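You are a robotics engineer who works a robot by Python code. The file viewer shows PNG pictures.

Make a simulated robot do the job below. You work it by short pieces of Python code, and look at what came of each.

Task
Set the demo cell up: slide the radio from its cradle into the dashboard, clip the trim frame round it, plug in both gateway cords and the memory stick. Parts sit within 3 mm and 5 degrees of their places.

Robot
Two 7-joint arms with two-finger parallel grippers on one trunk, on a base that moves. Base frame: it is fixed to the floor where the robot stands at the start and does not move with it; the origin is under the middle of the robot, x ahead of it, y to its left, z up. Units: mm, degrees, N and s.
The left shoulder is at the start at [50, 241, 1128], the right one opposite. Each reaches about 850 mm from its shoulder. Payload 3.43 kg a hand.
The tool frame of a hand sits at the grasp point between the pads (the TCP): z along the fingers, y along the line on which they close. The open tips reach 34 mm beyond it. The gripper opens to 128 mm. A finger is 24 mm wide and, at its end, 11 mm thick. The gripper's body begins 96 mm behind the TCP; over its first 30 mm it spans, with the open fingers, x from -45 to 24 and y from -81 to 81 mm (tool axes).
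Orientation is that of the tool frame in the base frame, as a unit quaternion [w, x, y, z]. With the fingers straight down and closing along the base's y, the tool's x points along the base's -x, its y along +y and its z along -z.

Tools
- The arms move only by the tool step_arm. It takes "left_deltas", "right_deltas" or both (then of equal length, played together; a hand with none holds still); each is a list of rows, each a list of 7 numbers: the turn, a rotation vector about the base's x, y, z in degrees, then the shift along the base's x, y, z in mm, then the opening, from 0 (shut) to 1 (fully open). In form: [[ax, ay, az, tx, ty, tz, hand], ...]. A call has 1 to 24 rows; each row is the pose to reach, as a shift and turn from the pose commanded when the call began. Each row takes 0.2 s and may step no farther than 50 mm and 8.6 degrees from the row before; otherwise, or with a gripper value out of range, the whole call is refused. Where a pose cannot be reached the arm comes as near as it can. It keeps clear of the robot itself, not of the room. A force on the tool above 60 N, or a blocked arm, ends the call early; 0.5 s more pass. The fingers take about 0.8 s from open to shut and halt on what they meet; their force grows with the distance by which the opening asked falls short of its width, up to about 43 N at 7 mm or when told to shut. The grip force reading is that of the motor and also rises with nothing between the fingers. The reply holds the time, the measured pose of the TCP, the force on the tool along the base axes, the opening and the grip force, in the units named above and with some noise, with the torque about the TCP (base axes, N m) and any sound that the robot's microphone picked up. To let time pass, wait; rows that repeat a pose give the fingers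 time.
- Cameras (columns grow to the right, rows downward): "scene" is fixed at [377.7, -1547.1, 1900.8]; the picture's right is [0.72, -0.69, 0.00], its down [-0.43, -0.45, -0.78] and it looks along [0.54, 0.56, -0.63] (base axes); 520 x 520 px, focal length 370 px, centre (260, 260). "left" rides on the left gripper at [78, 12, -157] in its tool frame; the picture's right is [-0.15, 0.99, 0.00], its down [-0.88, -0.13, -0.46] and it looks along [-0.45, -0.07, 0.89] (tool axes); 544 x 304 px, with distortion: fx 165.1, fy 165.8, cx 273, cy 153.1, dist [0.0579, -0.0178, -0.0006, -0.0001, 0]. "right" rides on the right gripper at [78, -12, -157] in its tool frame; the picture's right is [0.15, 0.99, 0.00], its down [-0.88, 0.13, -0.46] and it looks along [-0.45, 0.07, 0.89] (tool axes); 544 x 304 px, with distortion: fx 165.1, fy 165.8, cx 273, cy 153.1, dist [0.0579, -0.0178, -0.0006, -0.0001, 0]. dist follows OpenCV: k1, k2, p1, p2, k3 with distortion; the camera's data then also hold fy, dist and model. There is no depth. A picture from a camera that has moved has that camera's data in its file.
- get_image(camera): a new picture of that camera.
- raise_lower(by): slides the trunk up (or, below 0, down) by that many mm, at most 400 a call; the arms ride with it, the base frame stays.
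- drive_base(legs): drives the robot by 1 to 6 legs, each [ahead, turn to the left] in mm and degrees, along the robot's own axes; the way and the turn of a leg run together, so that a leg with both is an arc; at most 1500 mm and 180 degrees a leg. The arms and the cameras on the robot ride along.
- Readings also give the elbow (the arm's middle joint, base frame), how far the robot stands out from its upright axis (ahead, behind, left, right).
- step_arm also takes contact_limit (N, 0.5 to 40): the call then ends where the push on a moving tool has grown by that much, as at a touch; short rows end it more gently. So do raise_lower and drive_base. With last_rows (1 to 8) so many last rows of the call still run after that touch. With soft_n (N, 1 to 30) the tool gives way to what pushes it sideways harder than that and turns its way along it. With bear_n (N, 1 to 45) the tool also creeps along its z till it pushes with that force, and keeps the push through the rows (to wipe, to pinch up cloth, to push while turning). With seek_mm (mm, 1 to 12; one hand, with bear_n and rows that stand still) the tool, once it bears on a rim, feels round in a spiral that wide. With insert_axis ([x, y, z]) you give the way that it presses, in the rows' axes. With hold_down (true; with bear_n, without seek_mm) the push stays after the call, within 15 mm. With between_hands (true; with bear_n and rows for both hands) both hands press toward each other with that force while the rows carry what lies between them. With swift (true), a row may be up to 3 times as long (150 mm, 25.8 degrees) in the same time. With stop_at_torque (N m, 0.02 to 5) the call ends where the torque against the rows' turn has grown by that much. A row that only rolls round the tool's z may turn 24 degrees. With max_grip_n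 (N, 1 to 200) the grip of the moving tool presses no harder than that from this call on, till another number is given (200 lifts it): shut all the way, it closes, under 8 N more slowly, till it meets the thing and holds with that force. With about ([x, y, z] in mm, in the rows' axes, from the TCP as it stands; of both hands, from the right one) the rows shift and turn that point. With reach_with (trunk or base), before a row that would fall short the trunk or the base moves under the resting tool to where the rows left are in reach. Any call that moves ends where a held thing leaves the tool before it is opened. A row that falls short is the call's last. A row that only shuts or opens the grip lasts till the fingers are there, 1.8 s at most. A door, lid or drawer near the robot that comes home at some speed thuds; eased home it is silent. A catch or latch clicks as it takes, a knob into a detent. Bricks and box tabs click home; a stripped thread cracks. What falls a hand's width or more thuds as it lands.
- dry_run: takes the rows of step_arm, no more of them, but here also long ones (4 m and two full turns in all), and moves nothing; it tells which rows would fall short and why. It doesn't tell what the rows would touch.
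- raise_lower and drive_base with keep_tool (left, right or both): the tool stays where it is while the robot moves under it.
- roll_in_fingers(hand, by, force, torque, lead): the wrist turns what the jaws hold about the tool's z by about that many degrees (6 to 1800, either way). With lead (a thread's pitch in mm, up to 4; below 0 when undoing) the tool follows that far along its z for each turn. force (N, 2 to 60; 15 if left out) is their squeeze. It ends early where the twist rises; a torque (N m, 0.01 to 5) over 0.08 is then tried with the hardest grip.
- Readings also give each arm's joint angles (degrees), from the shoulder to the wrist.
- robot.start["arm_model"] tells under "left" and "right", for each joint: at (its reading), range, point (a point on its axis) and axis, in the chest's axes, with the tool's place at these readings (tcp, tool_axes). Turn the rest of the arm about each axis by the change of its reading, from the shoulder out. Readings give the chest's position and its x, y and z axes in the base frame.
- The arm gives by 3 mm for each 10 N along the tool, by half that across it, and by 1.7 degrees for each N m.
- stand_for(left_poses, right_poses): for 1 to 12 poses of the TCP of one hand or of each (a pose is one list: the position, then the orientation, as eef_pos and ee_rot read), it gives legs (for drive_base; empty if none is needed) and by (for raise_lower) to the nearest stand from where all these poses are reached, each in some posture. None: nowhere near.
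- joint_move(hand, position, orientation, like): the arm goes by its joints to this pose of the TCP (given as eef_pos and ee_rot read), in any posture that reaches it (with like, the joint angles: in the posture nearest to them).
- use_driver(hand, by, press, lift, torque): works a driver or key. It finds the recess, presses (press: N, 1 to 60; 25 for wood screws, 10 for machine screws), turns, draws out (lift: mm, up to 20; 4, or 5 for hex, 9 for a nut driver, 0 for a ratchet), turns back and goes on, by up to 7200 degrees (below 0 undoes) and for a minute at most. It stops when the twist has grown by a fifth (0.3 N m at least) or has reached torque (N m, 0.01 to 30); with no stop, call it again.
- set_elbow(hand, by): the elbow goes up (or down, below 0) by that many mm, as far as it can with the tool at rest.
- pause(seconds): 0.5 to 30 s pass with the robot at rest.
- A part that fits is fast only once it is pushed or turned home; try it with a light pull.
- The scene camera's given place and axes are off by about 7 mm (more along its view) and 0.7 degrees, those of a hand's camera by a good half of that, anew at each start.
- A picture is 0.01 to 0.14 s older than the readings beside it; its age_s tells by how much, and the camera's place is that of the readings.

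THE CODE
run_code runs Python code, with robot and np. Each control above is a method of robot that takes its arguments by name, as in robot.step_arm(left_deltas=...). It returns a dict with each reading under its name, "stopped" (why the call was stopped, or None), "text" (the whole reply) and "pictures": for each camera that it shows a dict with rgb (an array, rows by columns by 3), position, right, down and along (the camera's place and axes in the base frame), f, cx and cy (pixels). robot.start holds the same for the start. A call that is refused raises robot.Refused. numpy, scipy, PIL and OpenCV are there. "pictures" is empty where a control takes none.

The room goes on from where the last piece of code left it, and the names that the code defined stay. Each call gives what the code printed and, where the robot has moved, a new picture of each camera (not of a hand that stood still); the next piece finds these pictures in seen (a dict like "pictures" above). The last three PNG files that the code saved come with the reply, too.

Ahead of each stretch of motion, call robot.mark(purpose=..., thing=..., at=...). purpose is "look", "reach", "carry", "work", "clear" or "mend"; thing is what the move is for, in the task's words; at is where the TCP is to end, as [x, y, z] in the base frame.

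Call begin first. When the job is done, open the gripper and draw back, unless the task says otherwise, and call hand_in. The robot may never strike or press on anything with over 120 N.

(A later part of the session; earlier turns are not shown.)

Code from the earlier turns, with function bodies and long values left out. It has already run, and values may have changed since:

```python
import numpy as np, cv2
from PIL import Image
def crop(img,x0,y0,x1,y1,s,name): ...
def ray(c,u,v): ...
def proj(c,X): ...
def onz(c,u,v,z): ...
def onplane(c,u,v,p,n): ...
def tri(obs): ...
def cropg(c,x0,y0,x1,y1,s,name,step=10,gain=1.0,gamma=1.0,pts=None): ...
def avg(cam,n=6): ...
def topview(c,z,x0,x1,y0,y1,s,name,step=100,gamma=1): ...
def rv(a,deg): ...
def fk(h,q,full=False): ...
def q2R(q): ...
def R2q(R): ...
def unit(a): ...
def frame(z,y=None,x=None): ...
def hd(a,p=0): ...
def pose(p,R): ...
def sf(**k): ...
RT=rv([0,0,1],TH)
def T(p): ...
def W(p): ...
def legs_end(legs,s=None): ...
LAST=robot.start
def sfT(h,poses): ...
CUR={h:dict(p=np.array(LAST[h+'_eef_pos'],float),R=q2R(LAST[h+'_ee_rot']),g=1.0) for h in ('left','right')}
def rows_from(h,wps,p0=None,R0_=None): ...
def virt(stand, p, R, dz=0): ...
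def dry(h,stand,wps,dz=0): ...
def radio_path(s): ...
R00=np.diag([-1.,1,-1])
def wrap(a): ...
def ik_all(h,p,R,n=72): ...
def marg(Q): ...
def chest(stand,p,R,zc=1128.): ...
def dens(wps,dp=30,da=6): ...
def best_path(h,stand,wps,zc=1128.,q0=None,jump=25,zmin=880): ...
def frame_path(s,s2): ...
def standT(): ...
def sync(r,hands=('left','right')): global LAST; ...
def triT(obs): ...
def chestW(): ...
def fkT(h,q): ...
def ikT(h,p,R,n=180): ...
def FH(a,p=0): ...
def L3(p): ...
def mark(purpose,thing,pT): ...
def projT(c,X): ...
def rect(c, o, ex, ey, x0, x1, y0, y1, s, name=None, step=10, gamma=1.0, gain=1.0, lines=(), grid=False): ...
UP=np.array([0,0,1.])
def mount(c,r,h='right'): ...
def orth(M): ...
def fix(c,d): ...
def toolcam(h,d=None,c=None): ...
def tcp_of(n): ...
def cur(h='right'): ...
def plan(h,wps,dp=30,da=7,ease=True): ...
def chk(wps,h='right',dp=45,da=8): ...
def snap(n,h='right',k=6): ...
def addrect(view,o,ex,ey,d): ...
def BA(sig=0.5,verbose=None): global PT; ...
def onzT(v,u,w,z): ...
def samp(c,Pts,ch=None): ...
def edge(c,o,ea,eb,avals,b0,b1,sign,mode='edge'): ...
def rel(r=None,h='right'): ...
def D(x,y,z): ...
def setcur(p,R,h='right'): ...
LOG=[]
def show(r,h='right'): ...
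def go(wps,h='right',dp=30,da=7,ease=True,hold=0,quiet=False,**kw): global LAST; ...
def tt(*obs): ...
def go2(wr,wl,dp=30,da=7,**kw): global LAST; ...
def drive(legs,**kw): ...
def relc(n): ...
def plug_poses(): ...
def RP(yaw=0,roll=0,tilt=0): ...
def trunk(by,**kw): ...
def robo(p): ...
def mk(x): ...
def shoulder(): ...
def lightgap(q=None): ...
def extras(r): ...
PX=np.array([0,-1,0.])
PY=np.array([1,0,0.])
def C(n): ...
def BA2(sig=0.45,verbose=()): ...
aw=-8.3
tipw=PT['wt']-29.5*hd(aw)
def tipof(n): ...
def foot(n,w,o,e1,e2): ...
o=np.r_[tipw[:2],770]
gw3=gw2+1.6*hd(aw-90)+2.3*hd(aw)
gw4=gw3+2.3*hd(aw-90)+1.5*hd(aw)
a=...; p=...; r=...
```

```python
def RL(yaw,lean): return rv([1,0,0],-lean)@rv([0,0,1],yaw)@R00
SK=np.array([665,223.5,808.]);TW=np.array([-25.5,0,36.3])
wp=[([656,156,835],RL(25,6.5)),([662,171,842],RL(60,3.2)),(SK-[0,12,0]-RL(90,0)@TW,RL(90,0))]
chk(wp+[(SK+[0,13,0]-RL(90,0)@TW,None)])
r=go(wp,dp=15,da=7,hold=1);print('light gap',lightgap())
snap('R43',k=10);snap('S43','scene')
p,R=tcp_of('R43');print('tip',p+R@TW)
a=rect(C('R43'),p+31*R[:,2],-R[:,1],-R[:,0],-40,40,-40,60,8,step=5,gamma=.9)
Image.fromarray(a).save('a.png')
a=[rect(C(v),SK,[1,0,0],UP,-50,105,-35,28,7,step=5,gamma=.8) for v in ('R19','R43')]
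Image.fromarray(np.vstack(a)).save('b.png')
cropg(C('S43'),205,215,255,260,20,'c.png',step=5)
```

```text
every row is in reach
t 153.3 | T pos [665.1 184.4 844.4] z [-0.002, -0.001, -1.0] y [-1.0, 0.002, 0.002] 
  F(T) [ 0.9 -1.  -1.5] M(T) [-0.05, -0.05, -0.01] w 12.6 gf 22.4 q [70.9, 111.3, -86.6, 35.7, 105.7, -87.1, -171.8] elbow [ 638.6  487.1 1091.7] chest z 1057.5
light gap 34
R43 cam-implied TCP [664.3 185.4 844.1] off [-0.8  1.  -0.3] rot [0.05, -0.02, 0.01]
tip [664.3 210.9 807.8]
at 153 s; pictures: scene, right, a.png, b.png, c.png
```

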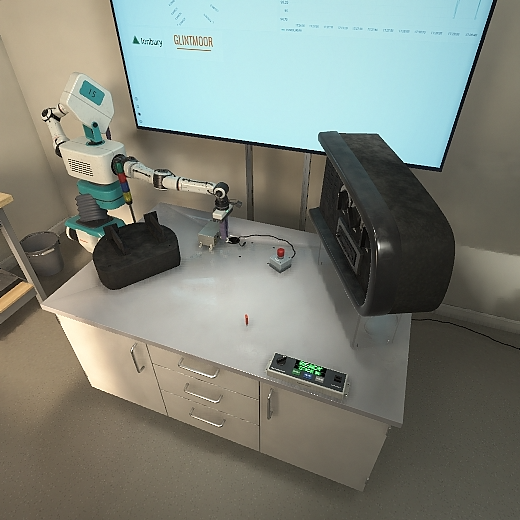

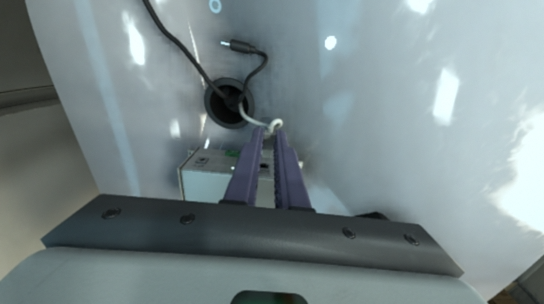

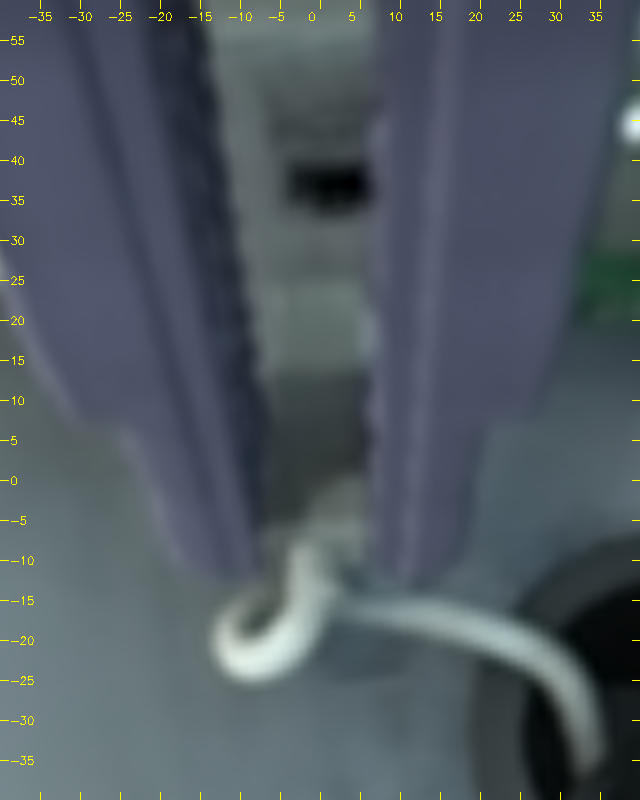

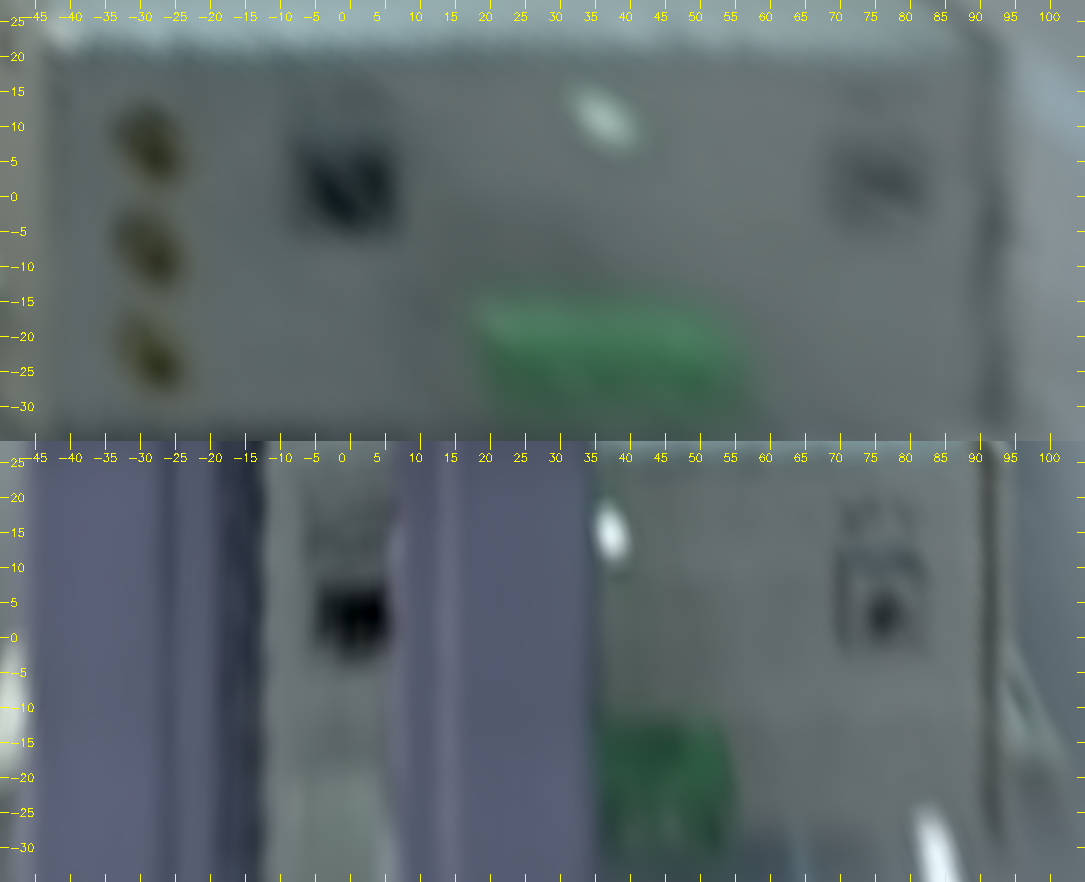

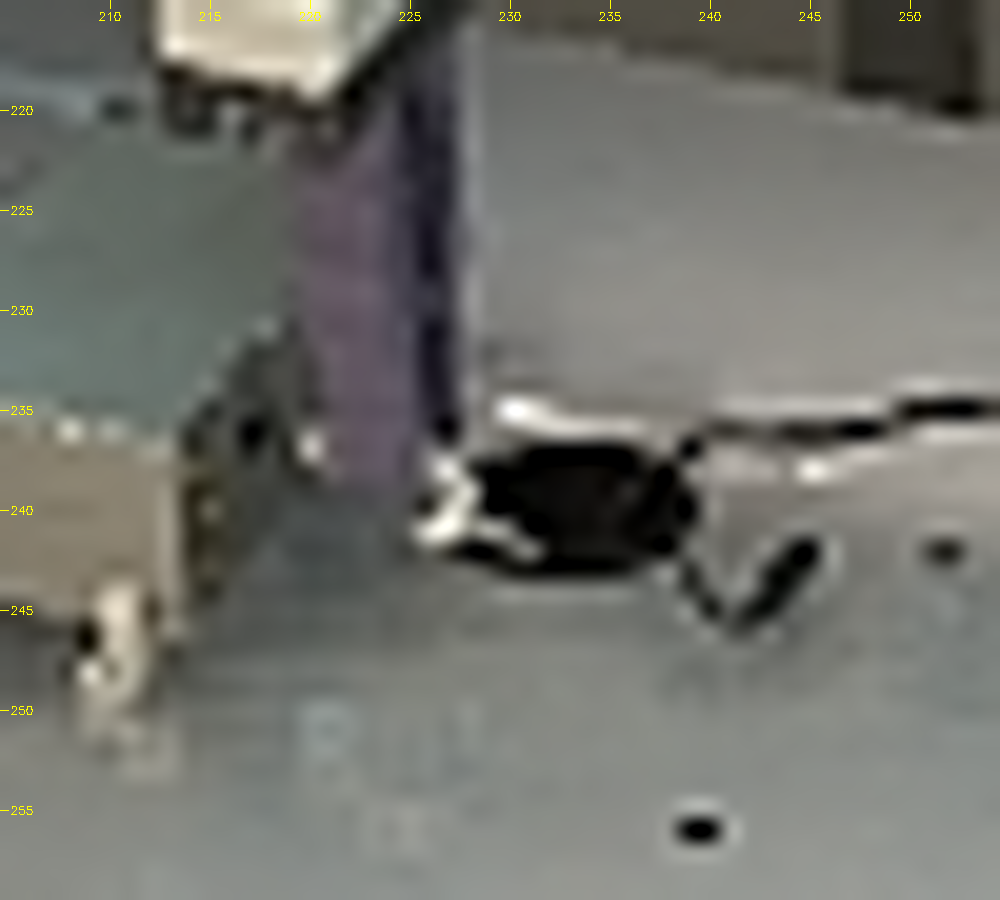

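```python
SK=np.array([665.8,224.5,807.9])
p0=cur()[0];print(p0)
mark('work','gateway network cord',[666.5,211,844.3])
r=go([([666.8,193,844.4],None),([666.8,209,844.4],None)],dp=2,ease=False,contact_limit=4.5);print('light gap',lightgap())
def look_plug(n,TWv,SKv):
    snap(n,k=8);p,R=tcp_of(n);print('tip-socket',p+R@TWv-SKv,'cmd',cur()[0])
    rect(C(n),p+31*R[:,2],-R[:,1],-R[:,0],-40,40,-40,60,9,'a.png',step=5,gamma=.8)
look_plug('R44',TW,SK)
```

```text
[665.  186.  844.3]
  STOP stopped in row 10 (right hand): the force on the tool changed by as much as was asked; the commanded pose now lies on the row's line, as far along as the tool got
t 155.8 | T pos [666.  201.5 842.8] z [-0.002, -0.001, -1.0] y [-1.0, 0.002, 0.002] 
  F(T) [ 1.4 -0.9  0.6] M(T) [-0.04, -0.05, -0.03] w 12.6 gf 21.8 q [71.4, 116.4, -87.3, 45.9, 105.5, -85.7, -166.8] elbow [ 617.9  496.6 1096.4] chest z 1057.5
light gap 22
R44 cam-implied TCP [664.5 200.1 843.2] off [-1.5 -1.4  0.4] rot [-0.05, -0.05, -0.08]
tip-socket [-1.2  1.  -1.1] cmd [666.8 201.5 844.4]
at 156 s; pictures: scene, right, a.png
```

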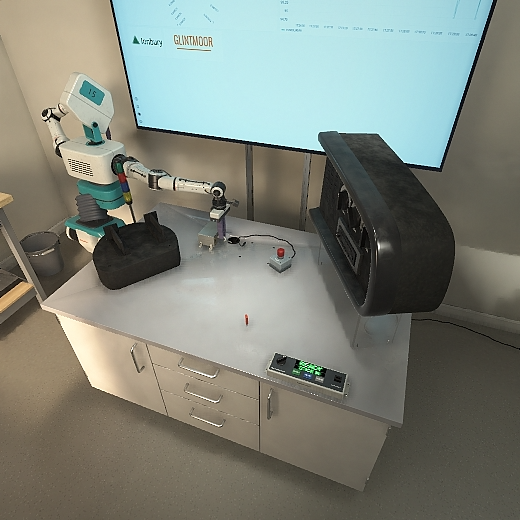

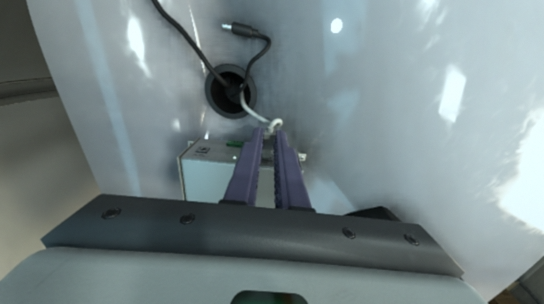

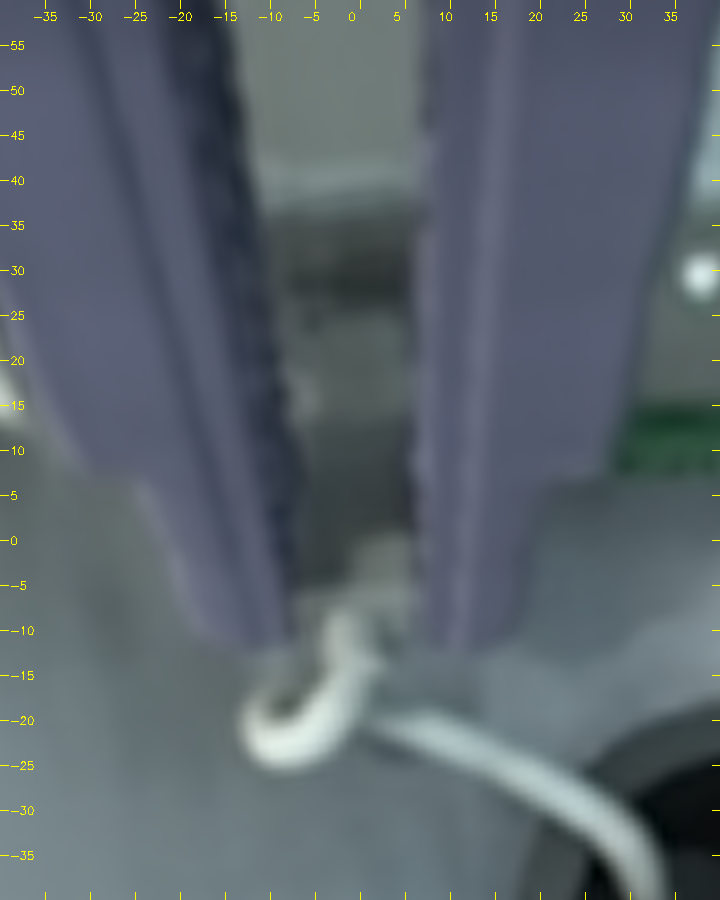

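```python
a=[rect(C(v),SK,[1,0,0],UP,-45,105,-25,28,7,step=5,gamma=.8,gain=1.6,lines=[[(-5.5,-4),(5.5,-4),(5.5,4),(-5.5,4),(-5.5,-4)]]) for v in ('R19','R43','R44')]
Image.fromarray(np.vstack(a)).save('b.png')
a=[]
for v in ('R43','R44'):
    p,R=tcp_of(v);a.append(rect(C(v),p+32*R[:,2],-R[:,1],-R[:,0],-16,14,0,55,17,step=5,gain=2.0))
Image.fromarray(np.hstack(a)).save('a.png')
a=[rect(C(v),SK,[1,0,0],UP,-25,25,-22,22,7,step=5,gamma=.8,gain=1.6,lines=[[(-5.5,-4),(5.5,-4),(5.5,4),(-5.5,4),(-5.5,-4)]]) for v in ('R37','R38','R39','R40','R41','R42')]
Image.fromarray(np.vstack([np.hstack(a[:3]),np.hstack(a[3:])])).save('c.png')
```

```text
at 156 s; pictures: b.png, a.png, c.png
```

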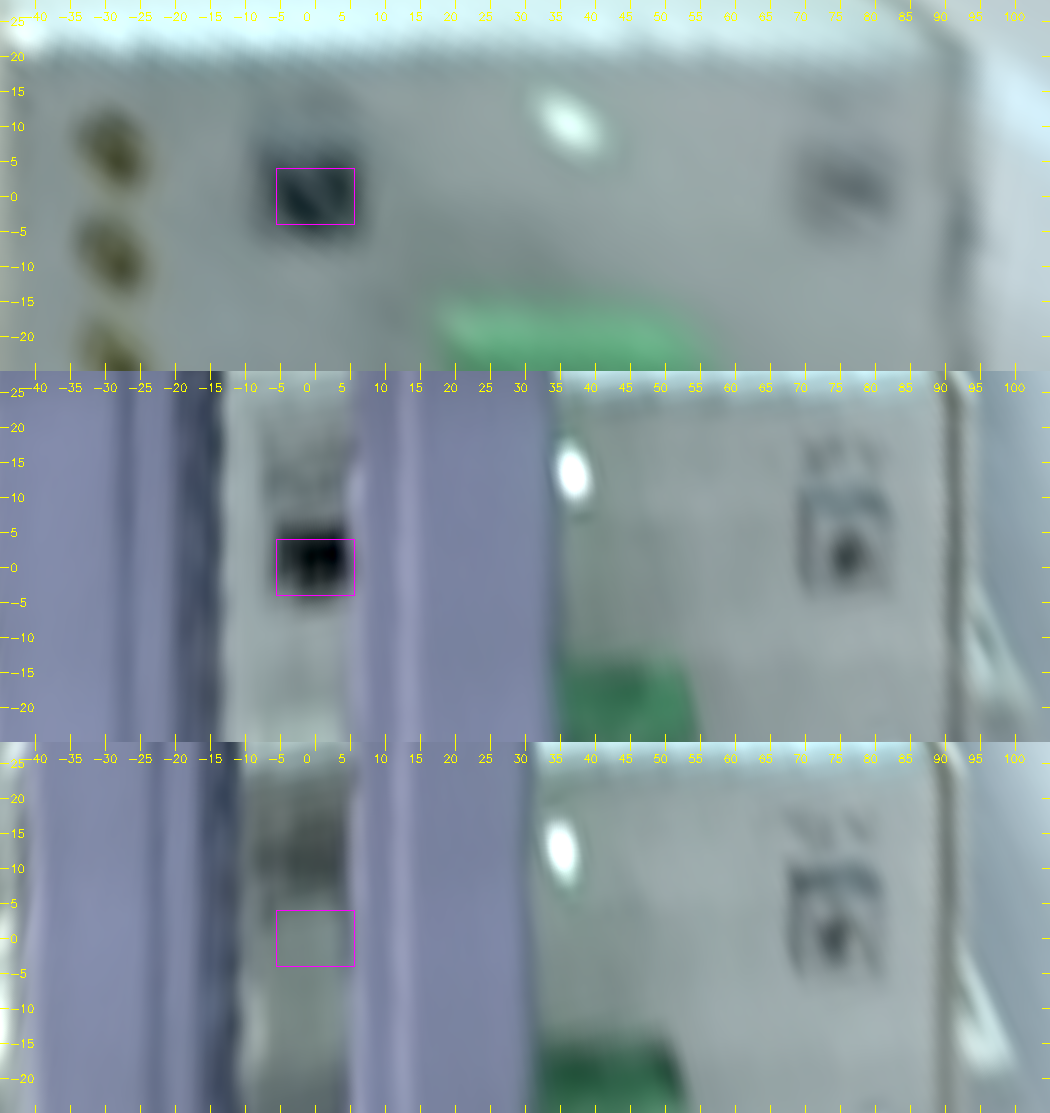

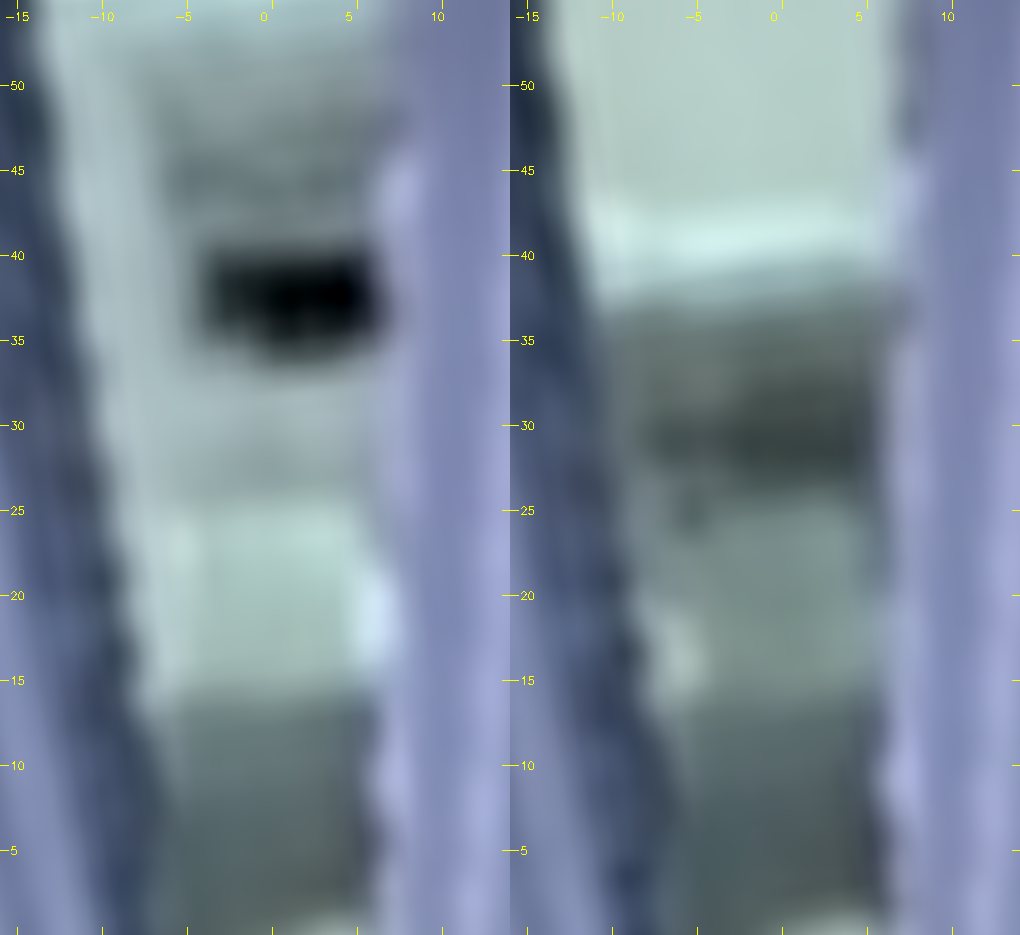

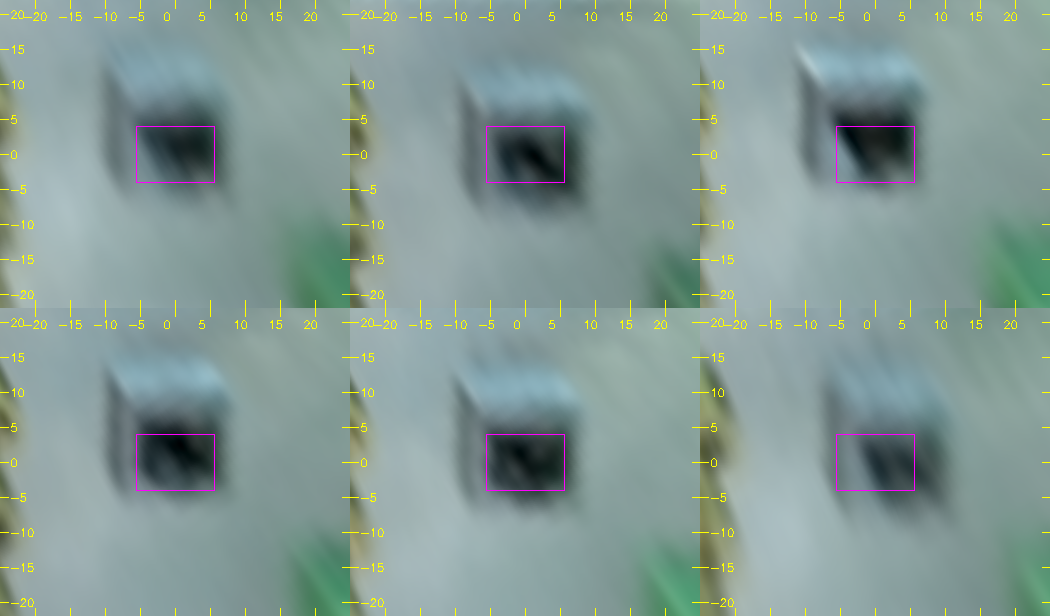

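```python
r=go([([666.2,201.2,843.0],None),([666.2,210,843.0],None)],dp=1,ease=False,contact_limit=7);print('light gap',lightgap())
def look_plug(n,TWv,SKv,prev=None):
    snap(n,k=8);p,R=tcp_of(n);print('tip-socket',p+R@TWv-SKv,'cmd',cur()[0])
    a=[]
    for v in (prev,n):
        p,R=tcp_of(v);a.append(rect(C(v),p+32*R[:,2],-R[:,1],-R[:,0],-22,22,-28,50,12,step=5,gain=1.7))
    Image.fromarray(np.hstack(a)).save('a.png')
    a=[rect(C(v),SK,[1,0,0],UP,-45,105,-25,28,7,step=5,gamma=.8,gain=1.5) for v in ('R43',n)]
    Image.fromarray(np.vstack(a)).save('b.png')
look_plug('R45',TW,SK,'R44')
```

```text
STOP stopped in row 6 (right hand): the force on the tool changed by as much as was asked; the commanded pose now lies on the row's line, as far along as the tool got
t 157.6 | T pos [666.1 201.2 841.9] z [-0.002, -0.008, -1.0] y [-1.0, 0.003, 0.002] 
  F(T) [ 1.9 -2.9  0.3] M(T) [-0.13, -0.05, -0.03] w 12.6 gf 21.9 q [71.9, 116.9, -87.8, 46.7, 105.4, -85.0, -166.6] elbow [ 616.4  499.5 1096.1] chest z 1057.5
light gap 21
R45 cam-implied TCP [665.9 200.8 840.9] off [-0.2 -0.4 -1. ] rot [-0.08, -0.09, 0.11]
tip-socket [ 0.1  1.4 -3.6] cmd [666.2 201.5 843. ]
at 158 s; pictures: scene, a.png, b.png
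```

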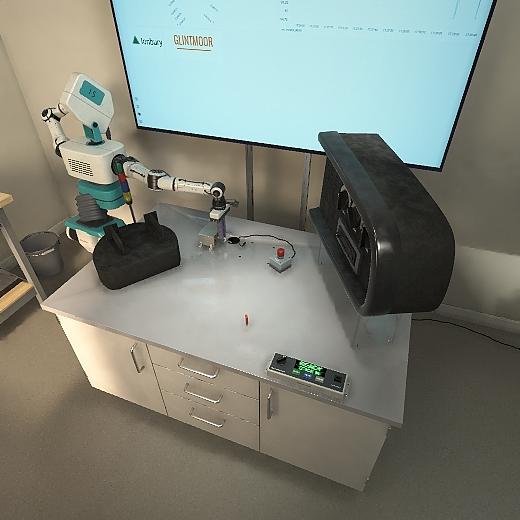

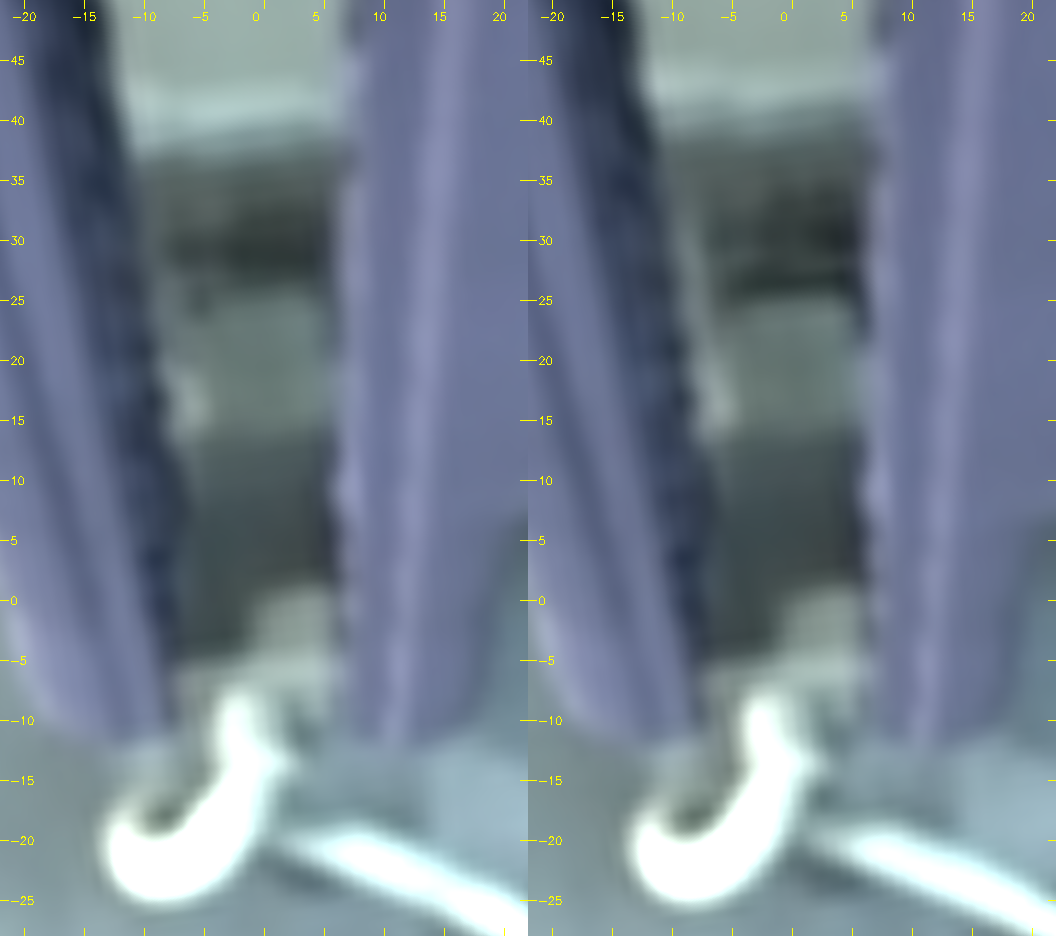

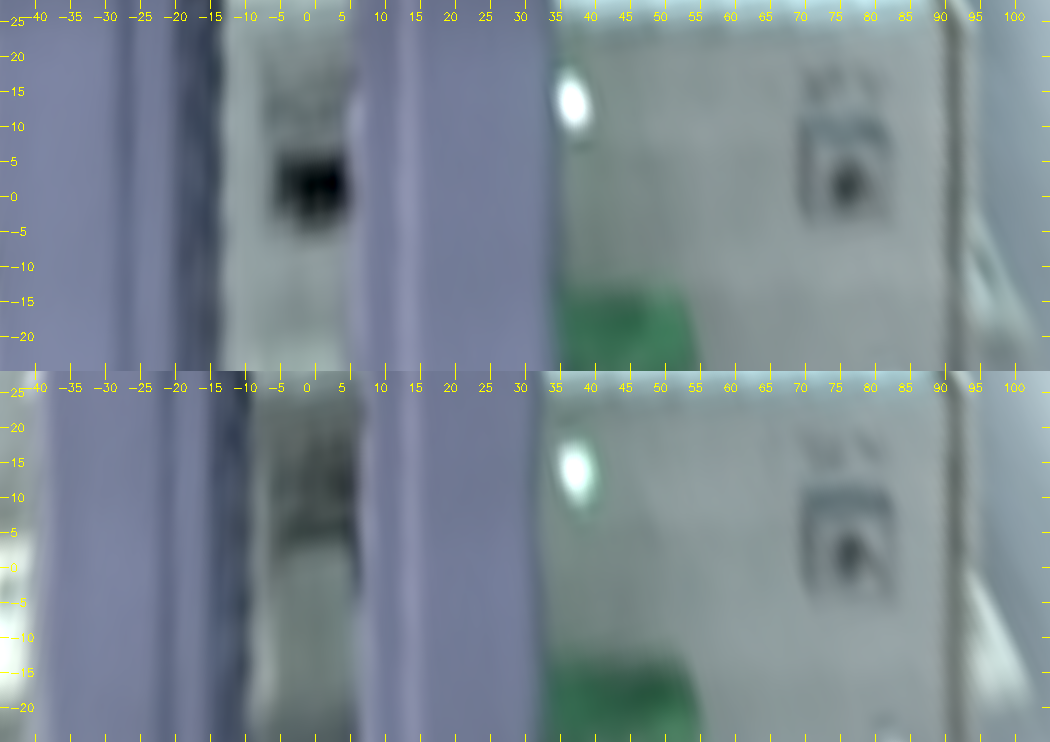

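```python
def seek(axis,n=12,mm=3,rows=3,h='right'):
    global LAST
    r=robot.step_arm(**{h+'_deltas':[[0,0,0,0,0,0,CUR[h]['g']]]*rows},bear_n=n,seek_mm=mm,insert_axis=L3(RT@unit(axis)))
    sync(r,(h,));LOG.append(r);extras(r);print('stop',r['stopped']);show(r,h);return r
r=go([([666.2,201.0,844.0],None)],dp=1.5,ease=False,quiet=True)
r=seek([0,1,0],12,3);print('light gap',lightgap())
look_plug('R46',TW,SK,'R45')
```

```text
** the right tool went since the first touch [-1.5, 8.0, 2.7]
stop stopped in row 3 (right hand): it sank and bears again, or is held from two sides; the commanded pose is now the measured one
t 163.8 | T pos [668.4 209.2 844.4] z [-0.032, -0.054, -0.998] y [-0.999, -0.015, 0.033] 
  F(T) [ 0.6 -7.1 -0.5] M(T) [-0.0, -0.03, -0.01] w 12.6 gf 22.0 q [71.0, 121.2, -87.1, 56.4, 102.9, -82.0, -161.8] elbow [ 598.   508.7 1108.2] chest z 1057.4
light gap 10
R46 cam-implied TCP [667.4 209.3 845. ] off [-1.   0.1  0.6] rot [-0.01, -0.17, -0.11]
tip-socket [ 0.1  8.3 -0.5] cmd [668.4 209.2 844.4]
at 164 s; pictures: scene, right, a.png, b.png
```

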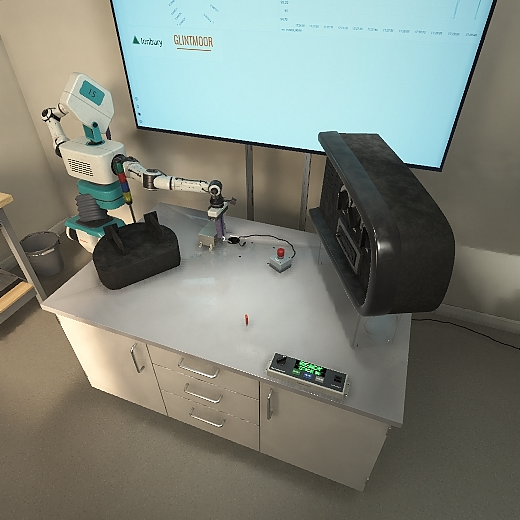

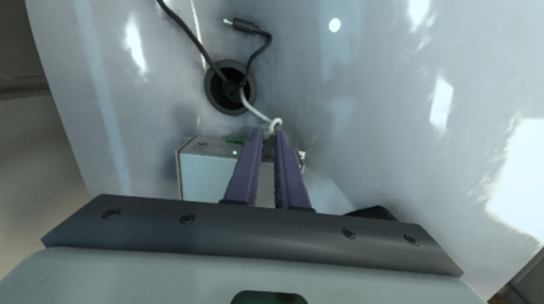

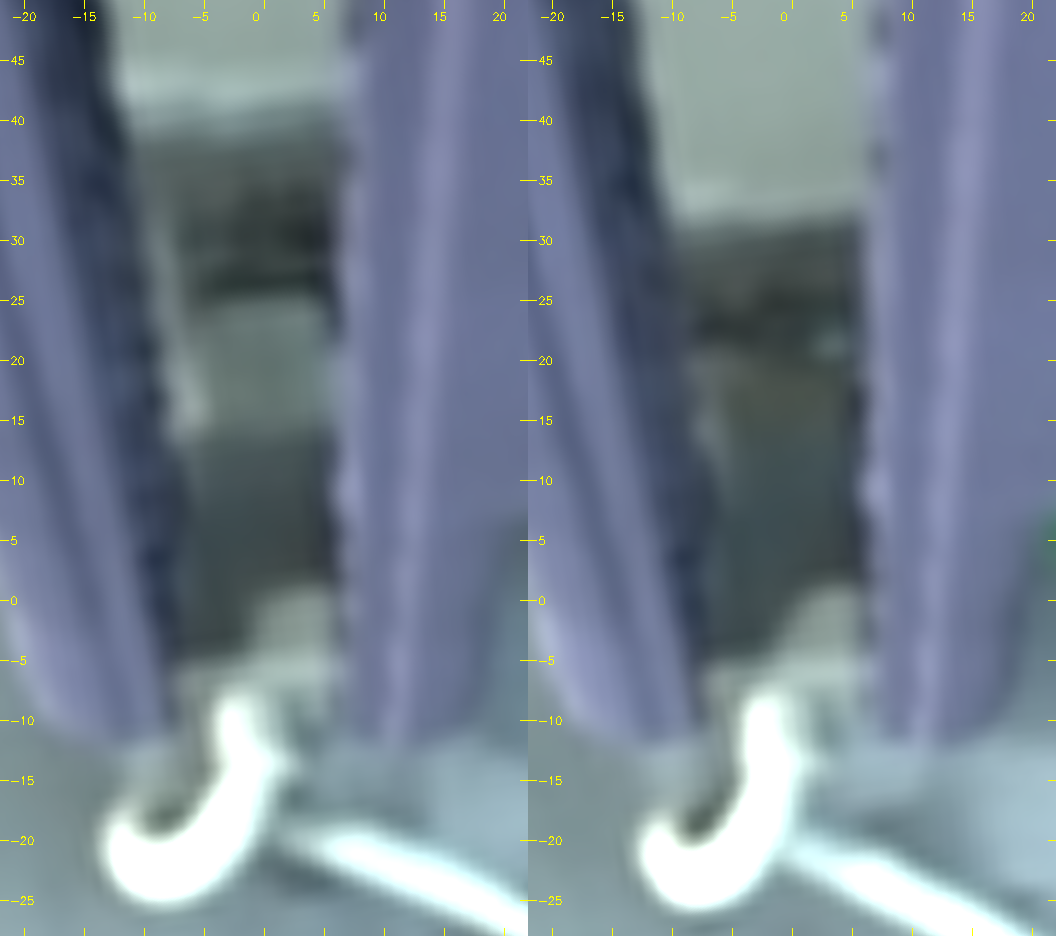

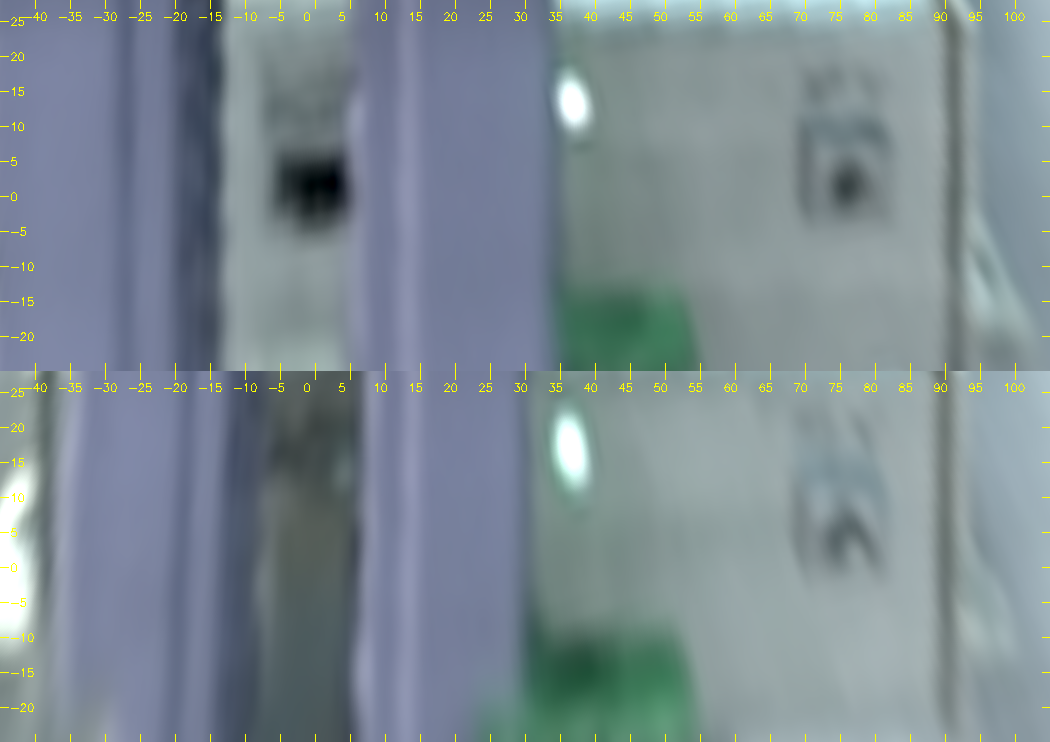

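```python
p,R=cur();m=np.array([-21,0,36.3]);R2_=RL(90,-.3);p2=p+R@m-R2_@m;print(p2)
chk([(p2,R2_),(p2+[0,10,0],None)])
r=go([(p2,R2_)],da=1.2,ease=False)
r=go([(p2+[0,16,0],None)],dp=1.2,ease=False,contact_limit=18,max_grip_n=32);print('light gap',lightgap())
look_plug('R47',TW,SK,'R46')
```

```text
[666.9 207.1 843.2]
every row is in reach
t 164.9 | T pos [666.2 206.5 842.9] z [-0.004, 0.007, -1.0] y [-1.0, 0.0, 0.004] 
  F(T) [-0.6  0.7 -2.7] M(T) [-0.04, 0.01, 0.05] w 12.6 gf 21.9 q [71.8, 117.5, -87.3, 48.1, 105.1, -85.9, -165.8] elbow [ 612.3  501.1 1097.5] chest z 1057.5
  ** heard snap
  STOP stopped in row 13 (right hand): the force on the tool changed by as much as was asked; the commanded pose now lies on the row's line, as far along as the tool got
t 168.0 | T pos [666.4 213.1 843.8] z [0.001, -0.028, -1.0] y [-1.0, -0.001, -0.001] 
  F(T) [ 0.5 -3.3 -2.2] M(T) [-0.07, -0.05, 0.01] w 12.6 gf 26.0 q [72.4, 121.1, -87.5, 54.6, 104.3, -83.5, -163.0] elbow [ 595.6  512.7 1099.9] chest z 1057.5
light gap 10
R47 cam-implied TCP [664.9 211.5 843.6] off [-1.5 -1.6 -0.2] rot [0.08, -0.04, 0.01]
tip-socket [-0.9 11.6 -1.3] cmd [666.9 213.1 843.2]
at 168 s; pictures: scene, a.png, b.png
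```

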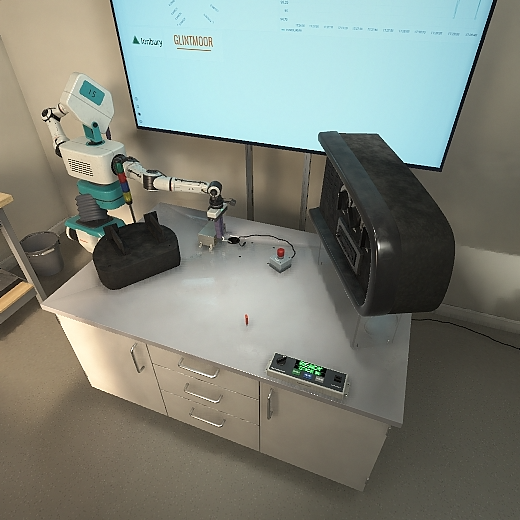

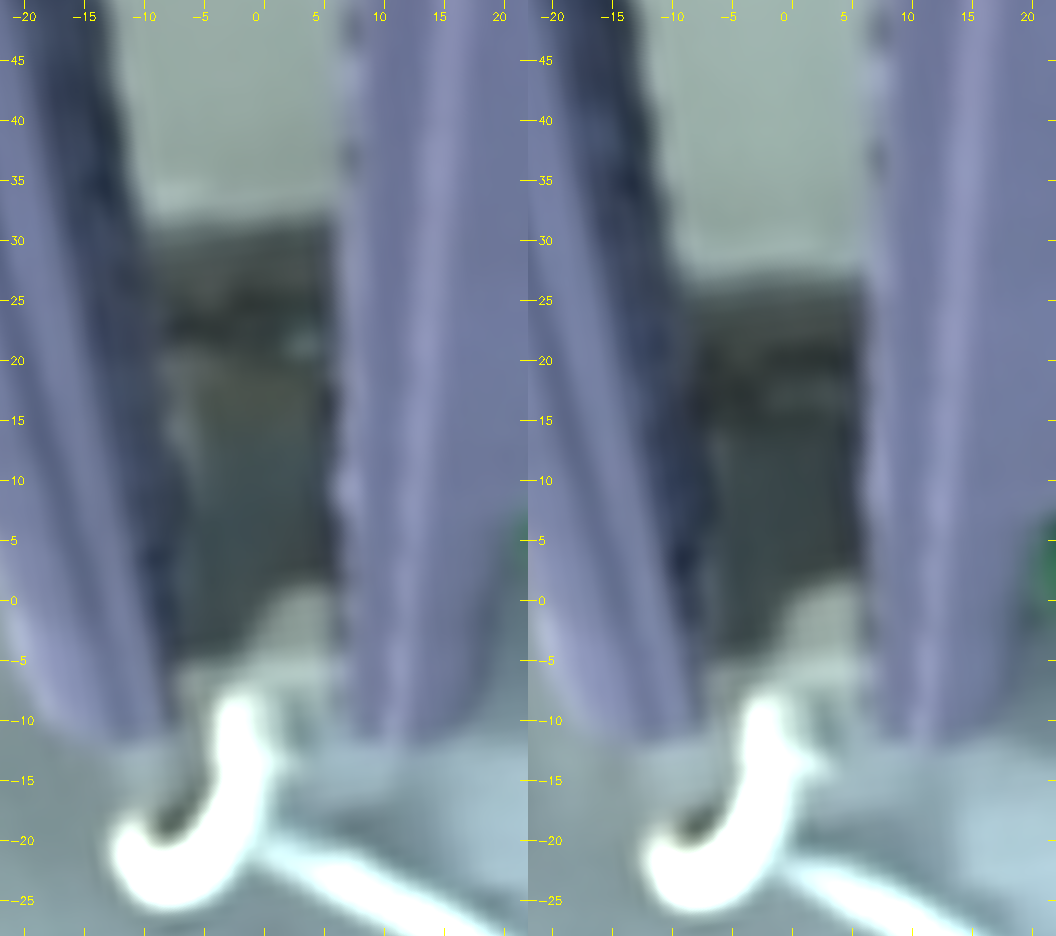

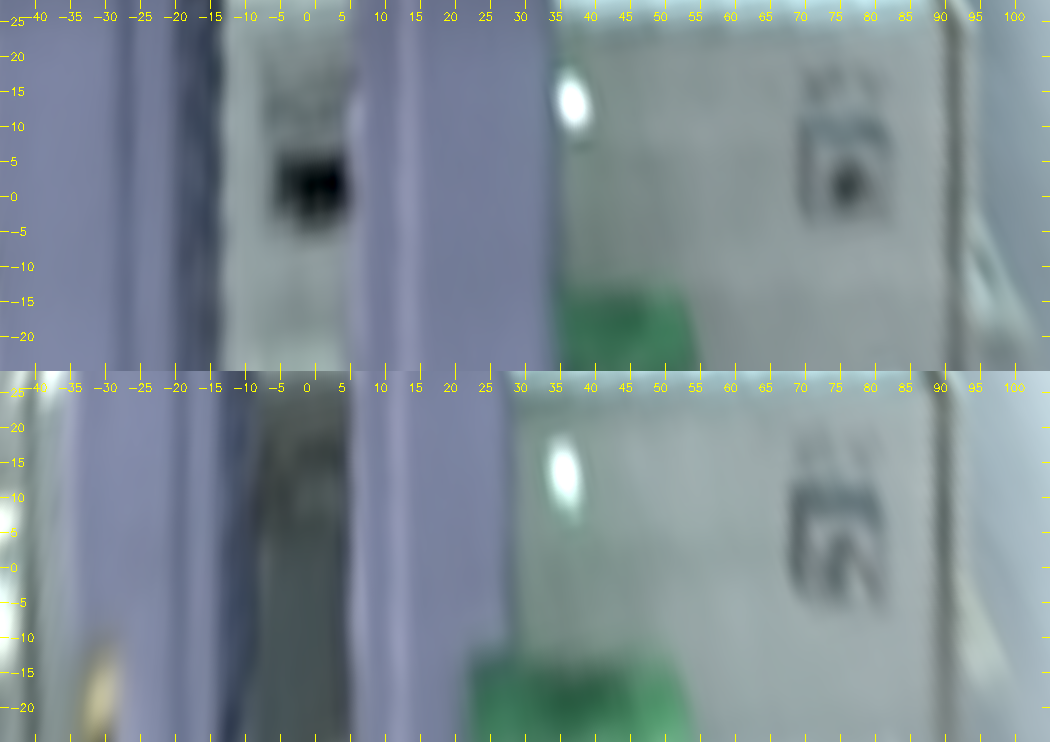

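```python
p=cur()[0]
r=go([(p-[0,6,0],None)],dp=.8,ease=False,contact_limit=5,hold=1)
print(cur()[0])
BO=np.array([705,100,763.5])
a=[rect(C(v),BO,PX,PY,-45,25,-40,40,5.2,grid=True,step=10,gamma=.7) for v in ('R19','R35','R43','R44','R46','R47')]
Image.fromarray(np.vstack([np.hstack(a[:3]),np.hstack(a[3:])])).save('a.png')
```

```text
STOP stopped in row 5 (right hand): the force on the tool changed by as much as was asked; the commanded pose now lies on the row's line, as far along as the tool got
t 169.6 | T pos [666.5 212.8 843.7] z [0.001, -0.023, -1.0] y [-1.0, -0.001, -0.0] 
  F(T) [-0.   0.4 -2.9] M(T) [-0.0, -0.03, 0.07] w 12.6 gf 26.1 q [72.4, 120.7, -87.5, 54.1, 104.3, -83.8, -163.2] elbow [ 596.6  511.2 1101.3] chest z 1057.5
[666.9 212.8 843.2]
at 170 s; pictures: scene, a.png
```

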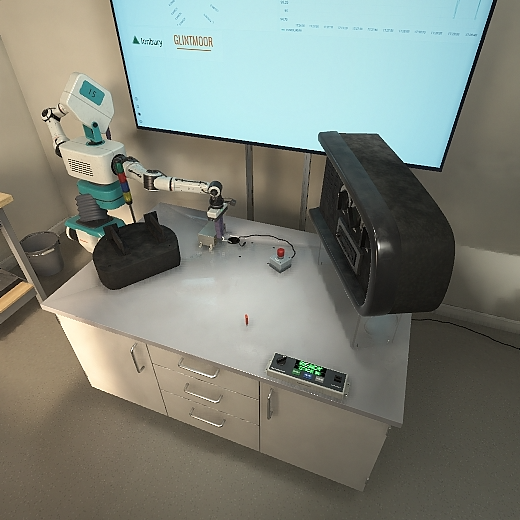

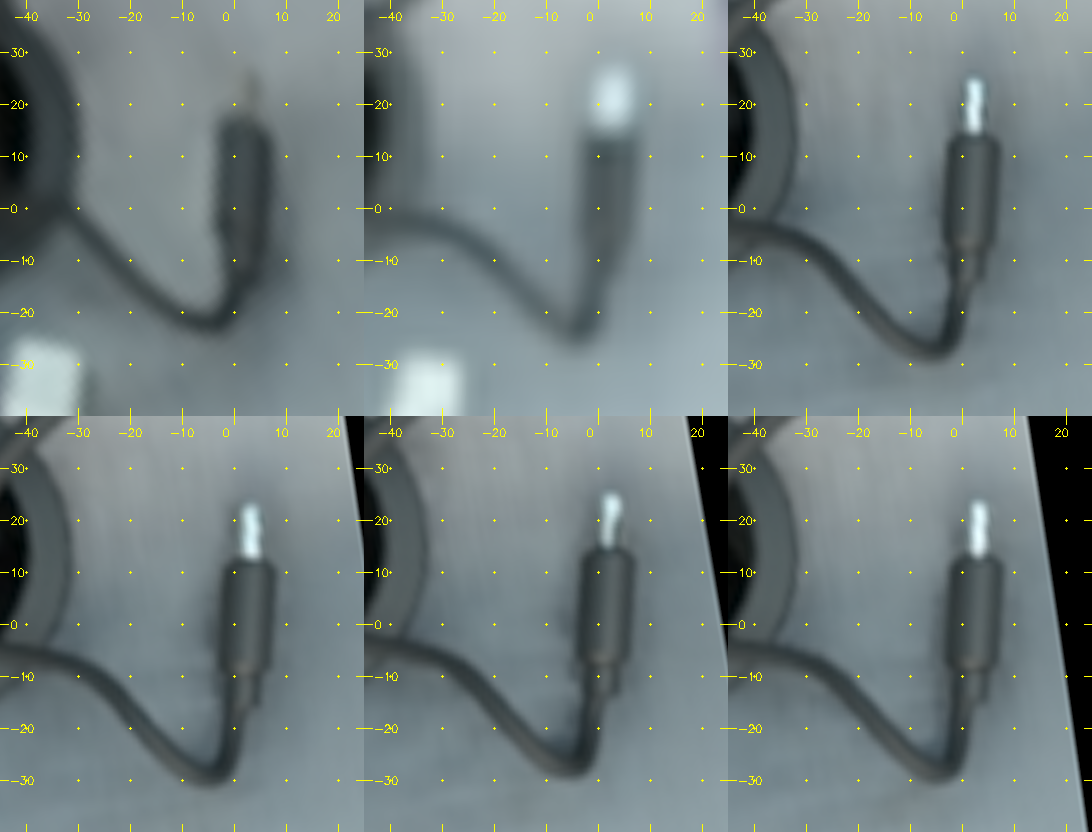

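```python
p=cur()[0]
mark('clear','gateway network cord',p+[0,-8,28])
r=go([(p-[0,.7,0],None,21)],hold=1,quiet=True);print(r['right_width'])
ab=-2.;tipb=np.array([705.5,97.6,764.5]);Rb=RL(ab,15.3);gb=tipb-34*Rb[:,2]
if r['right_width']>18:
    r=go([(p+[0,-3,14],None),(p+[2,-10,28],None)],dp=14,quiet=True)
    snap('R48',k=8)
    mark('reach','gateway power cord',gb)
    wp=[([683,168,872],RL(58,4),18),([698,130,852],RL(22,11),16),(gb+[0,0,20],Rb,16)]
    chk(wp+[(gb-[0,0,4],None)])
    rect(C('R48'),[665.8,200,813],[1,0,0],[0,1,0],-45,100,-70,50,6,'b.png',step=10,gamma=.8)
```

```text
20.9
R48 cam-implied TCP [667.4 201.8 873.5] off [-0.  -0.7  0.6] rot [0.03, 0.0, 0.09]
every row is in reach
at 172 s; pictures: scene, right, b.png
```

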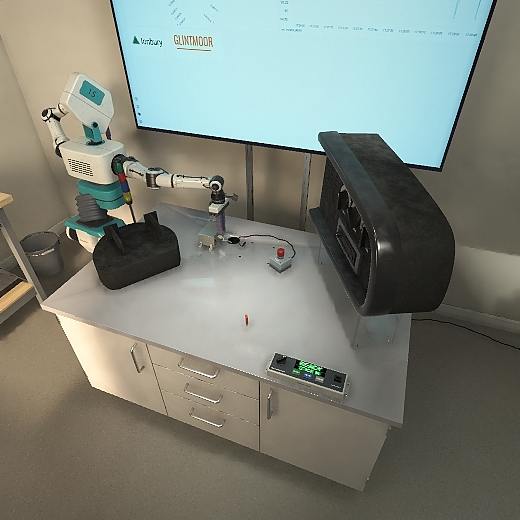

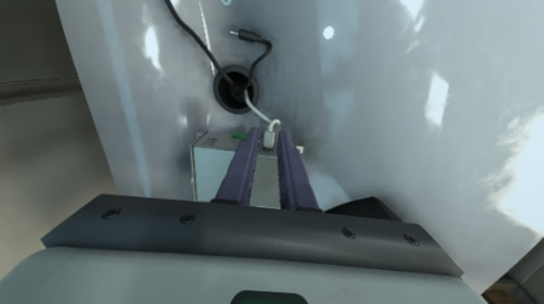

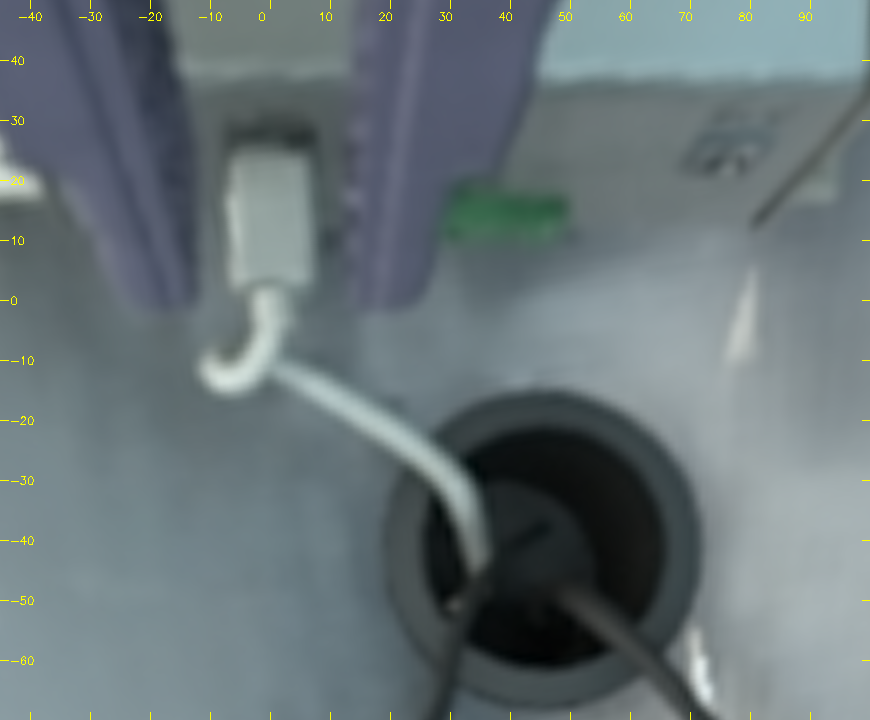

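```python
r=go(wp,dp=20,da=7.5,hold=1);print('light gap',lightgap())
snap('R49',k=8);print(tipof('R49')-tipb)
ob=np.r_[tipb[:2],763.5]
rect(C('R49'),ob,hd(ab-90),hd(ab),-45,45,-40,45,11,'a.png',step=5,gamma=.7,lines=foot('R49',r['right_width'],ob,hd(ab-90),hd(ab)))
```

```text
t 175.1 | T pos [706.1 105.9 820.1] z [-0.028, -0.267, -0.963] y [0.041, 0.963, -0.268] 
  F(T) [-1.4  0.1 -0.5] M(T) [-0.01, 0.04, -0.02] w 17.1 gf 0.1 q [72.0, 100.6, -91.9, 25.0, 105.4, -69.7, -79.4] elbow [ 692.8  467.2 1068.8] chest z 1057.5
light gap 56
R49 cam-implied TCP [705.5 106.6 821.1] off [-0.6  0.7  1. ] rot [-0.03, 0.06, 0.06]
[-1.   0.  24.2]
at 175 s; pictures: scene, right, a.png
```

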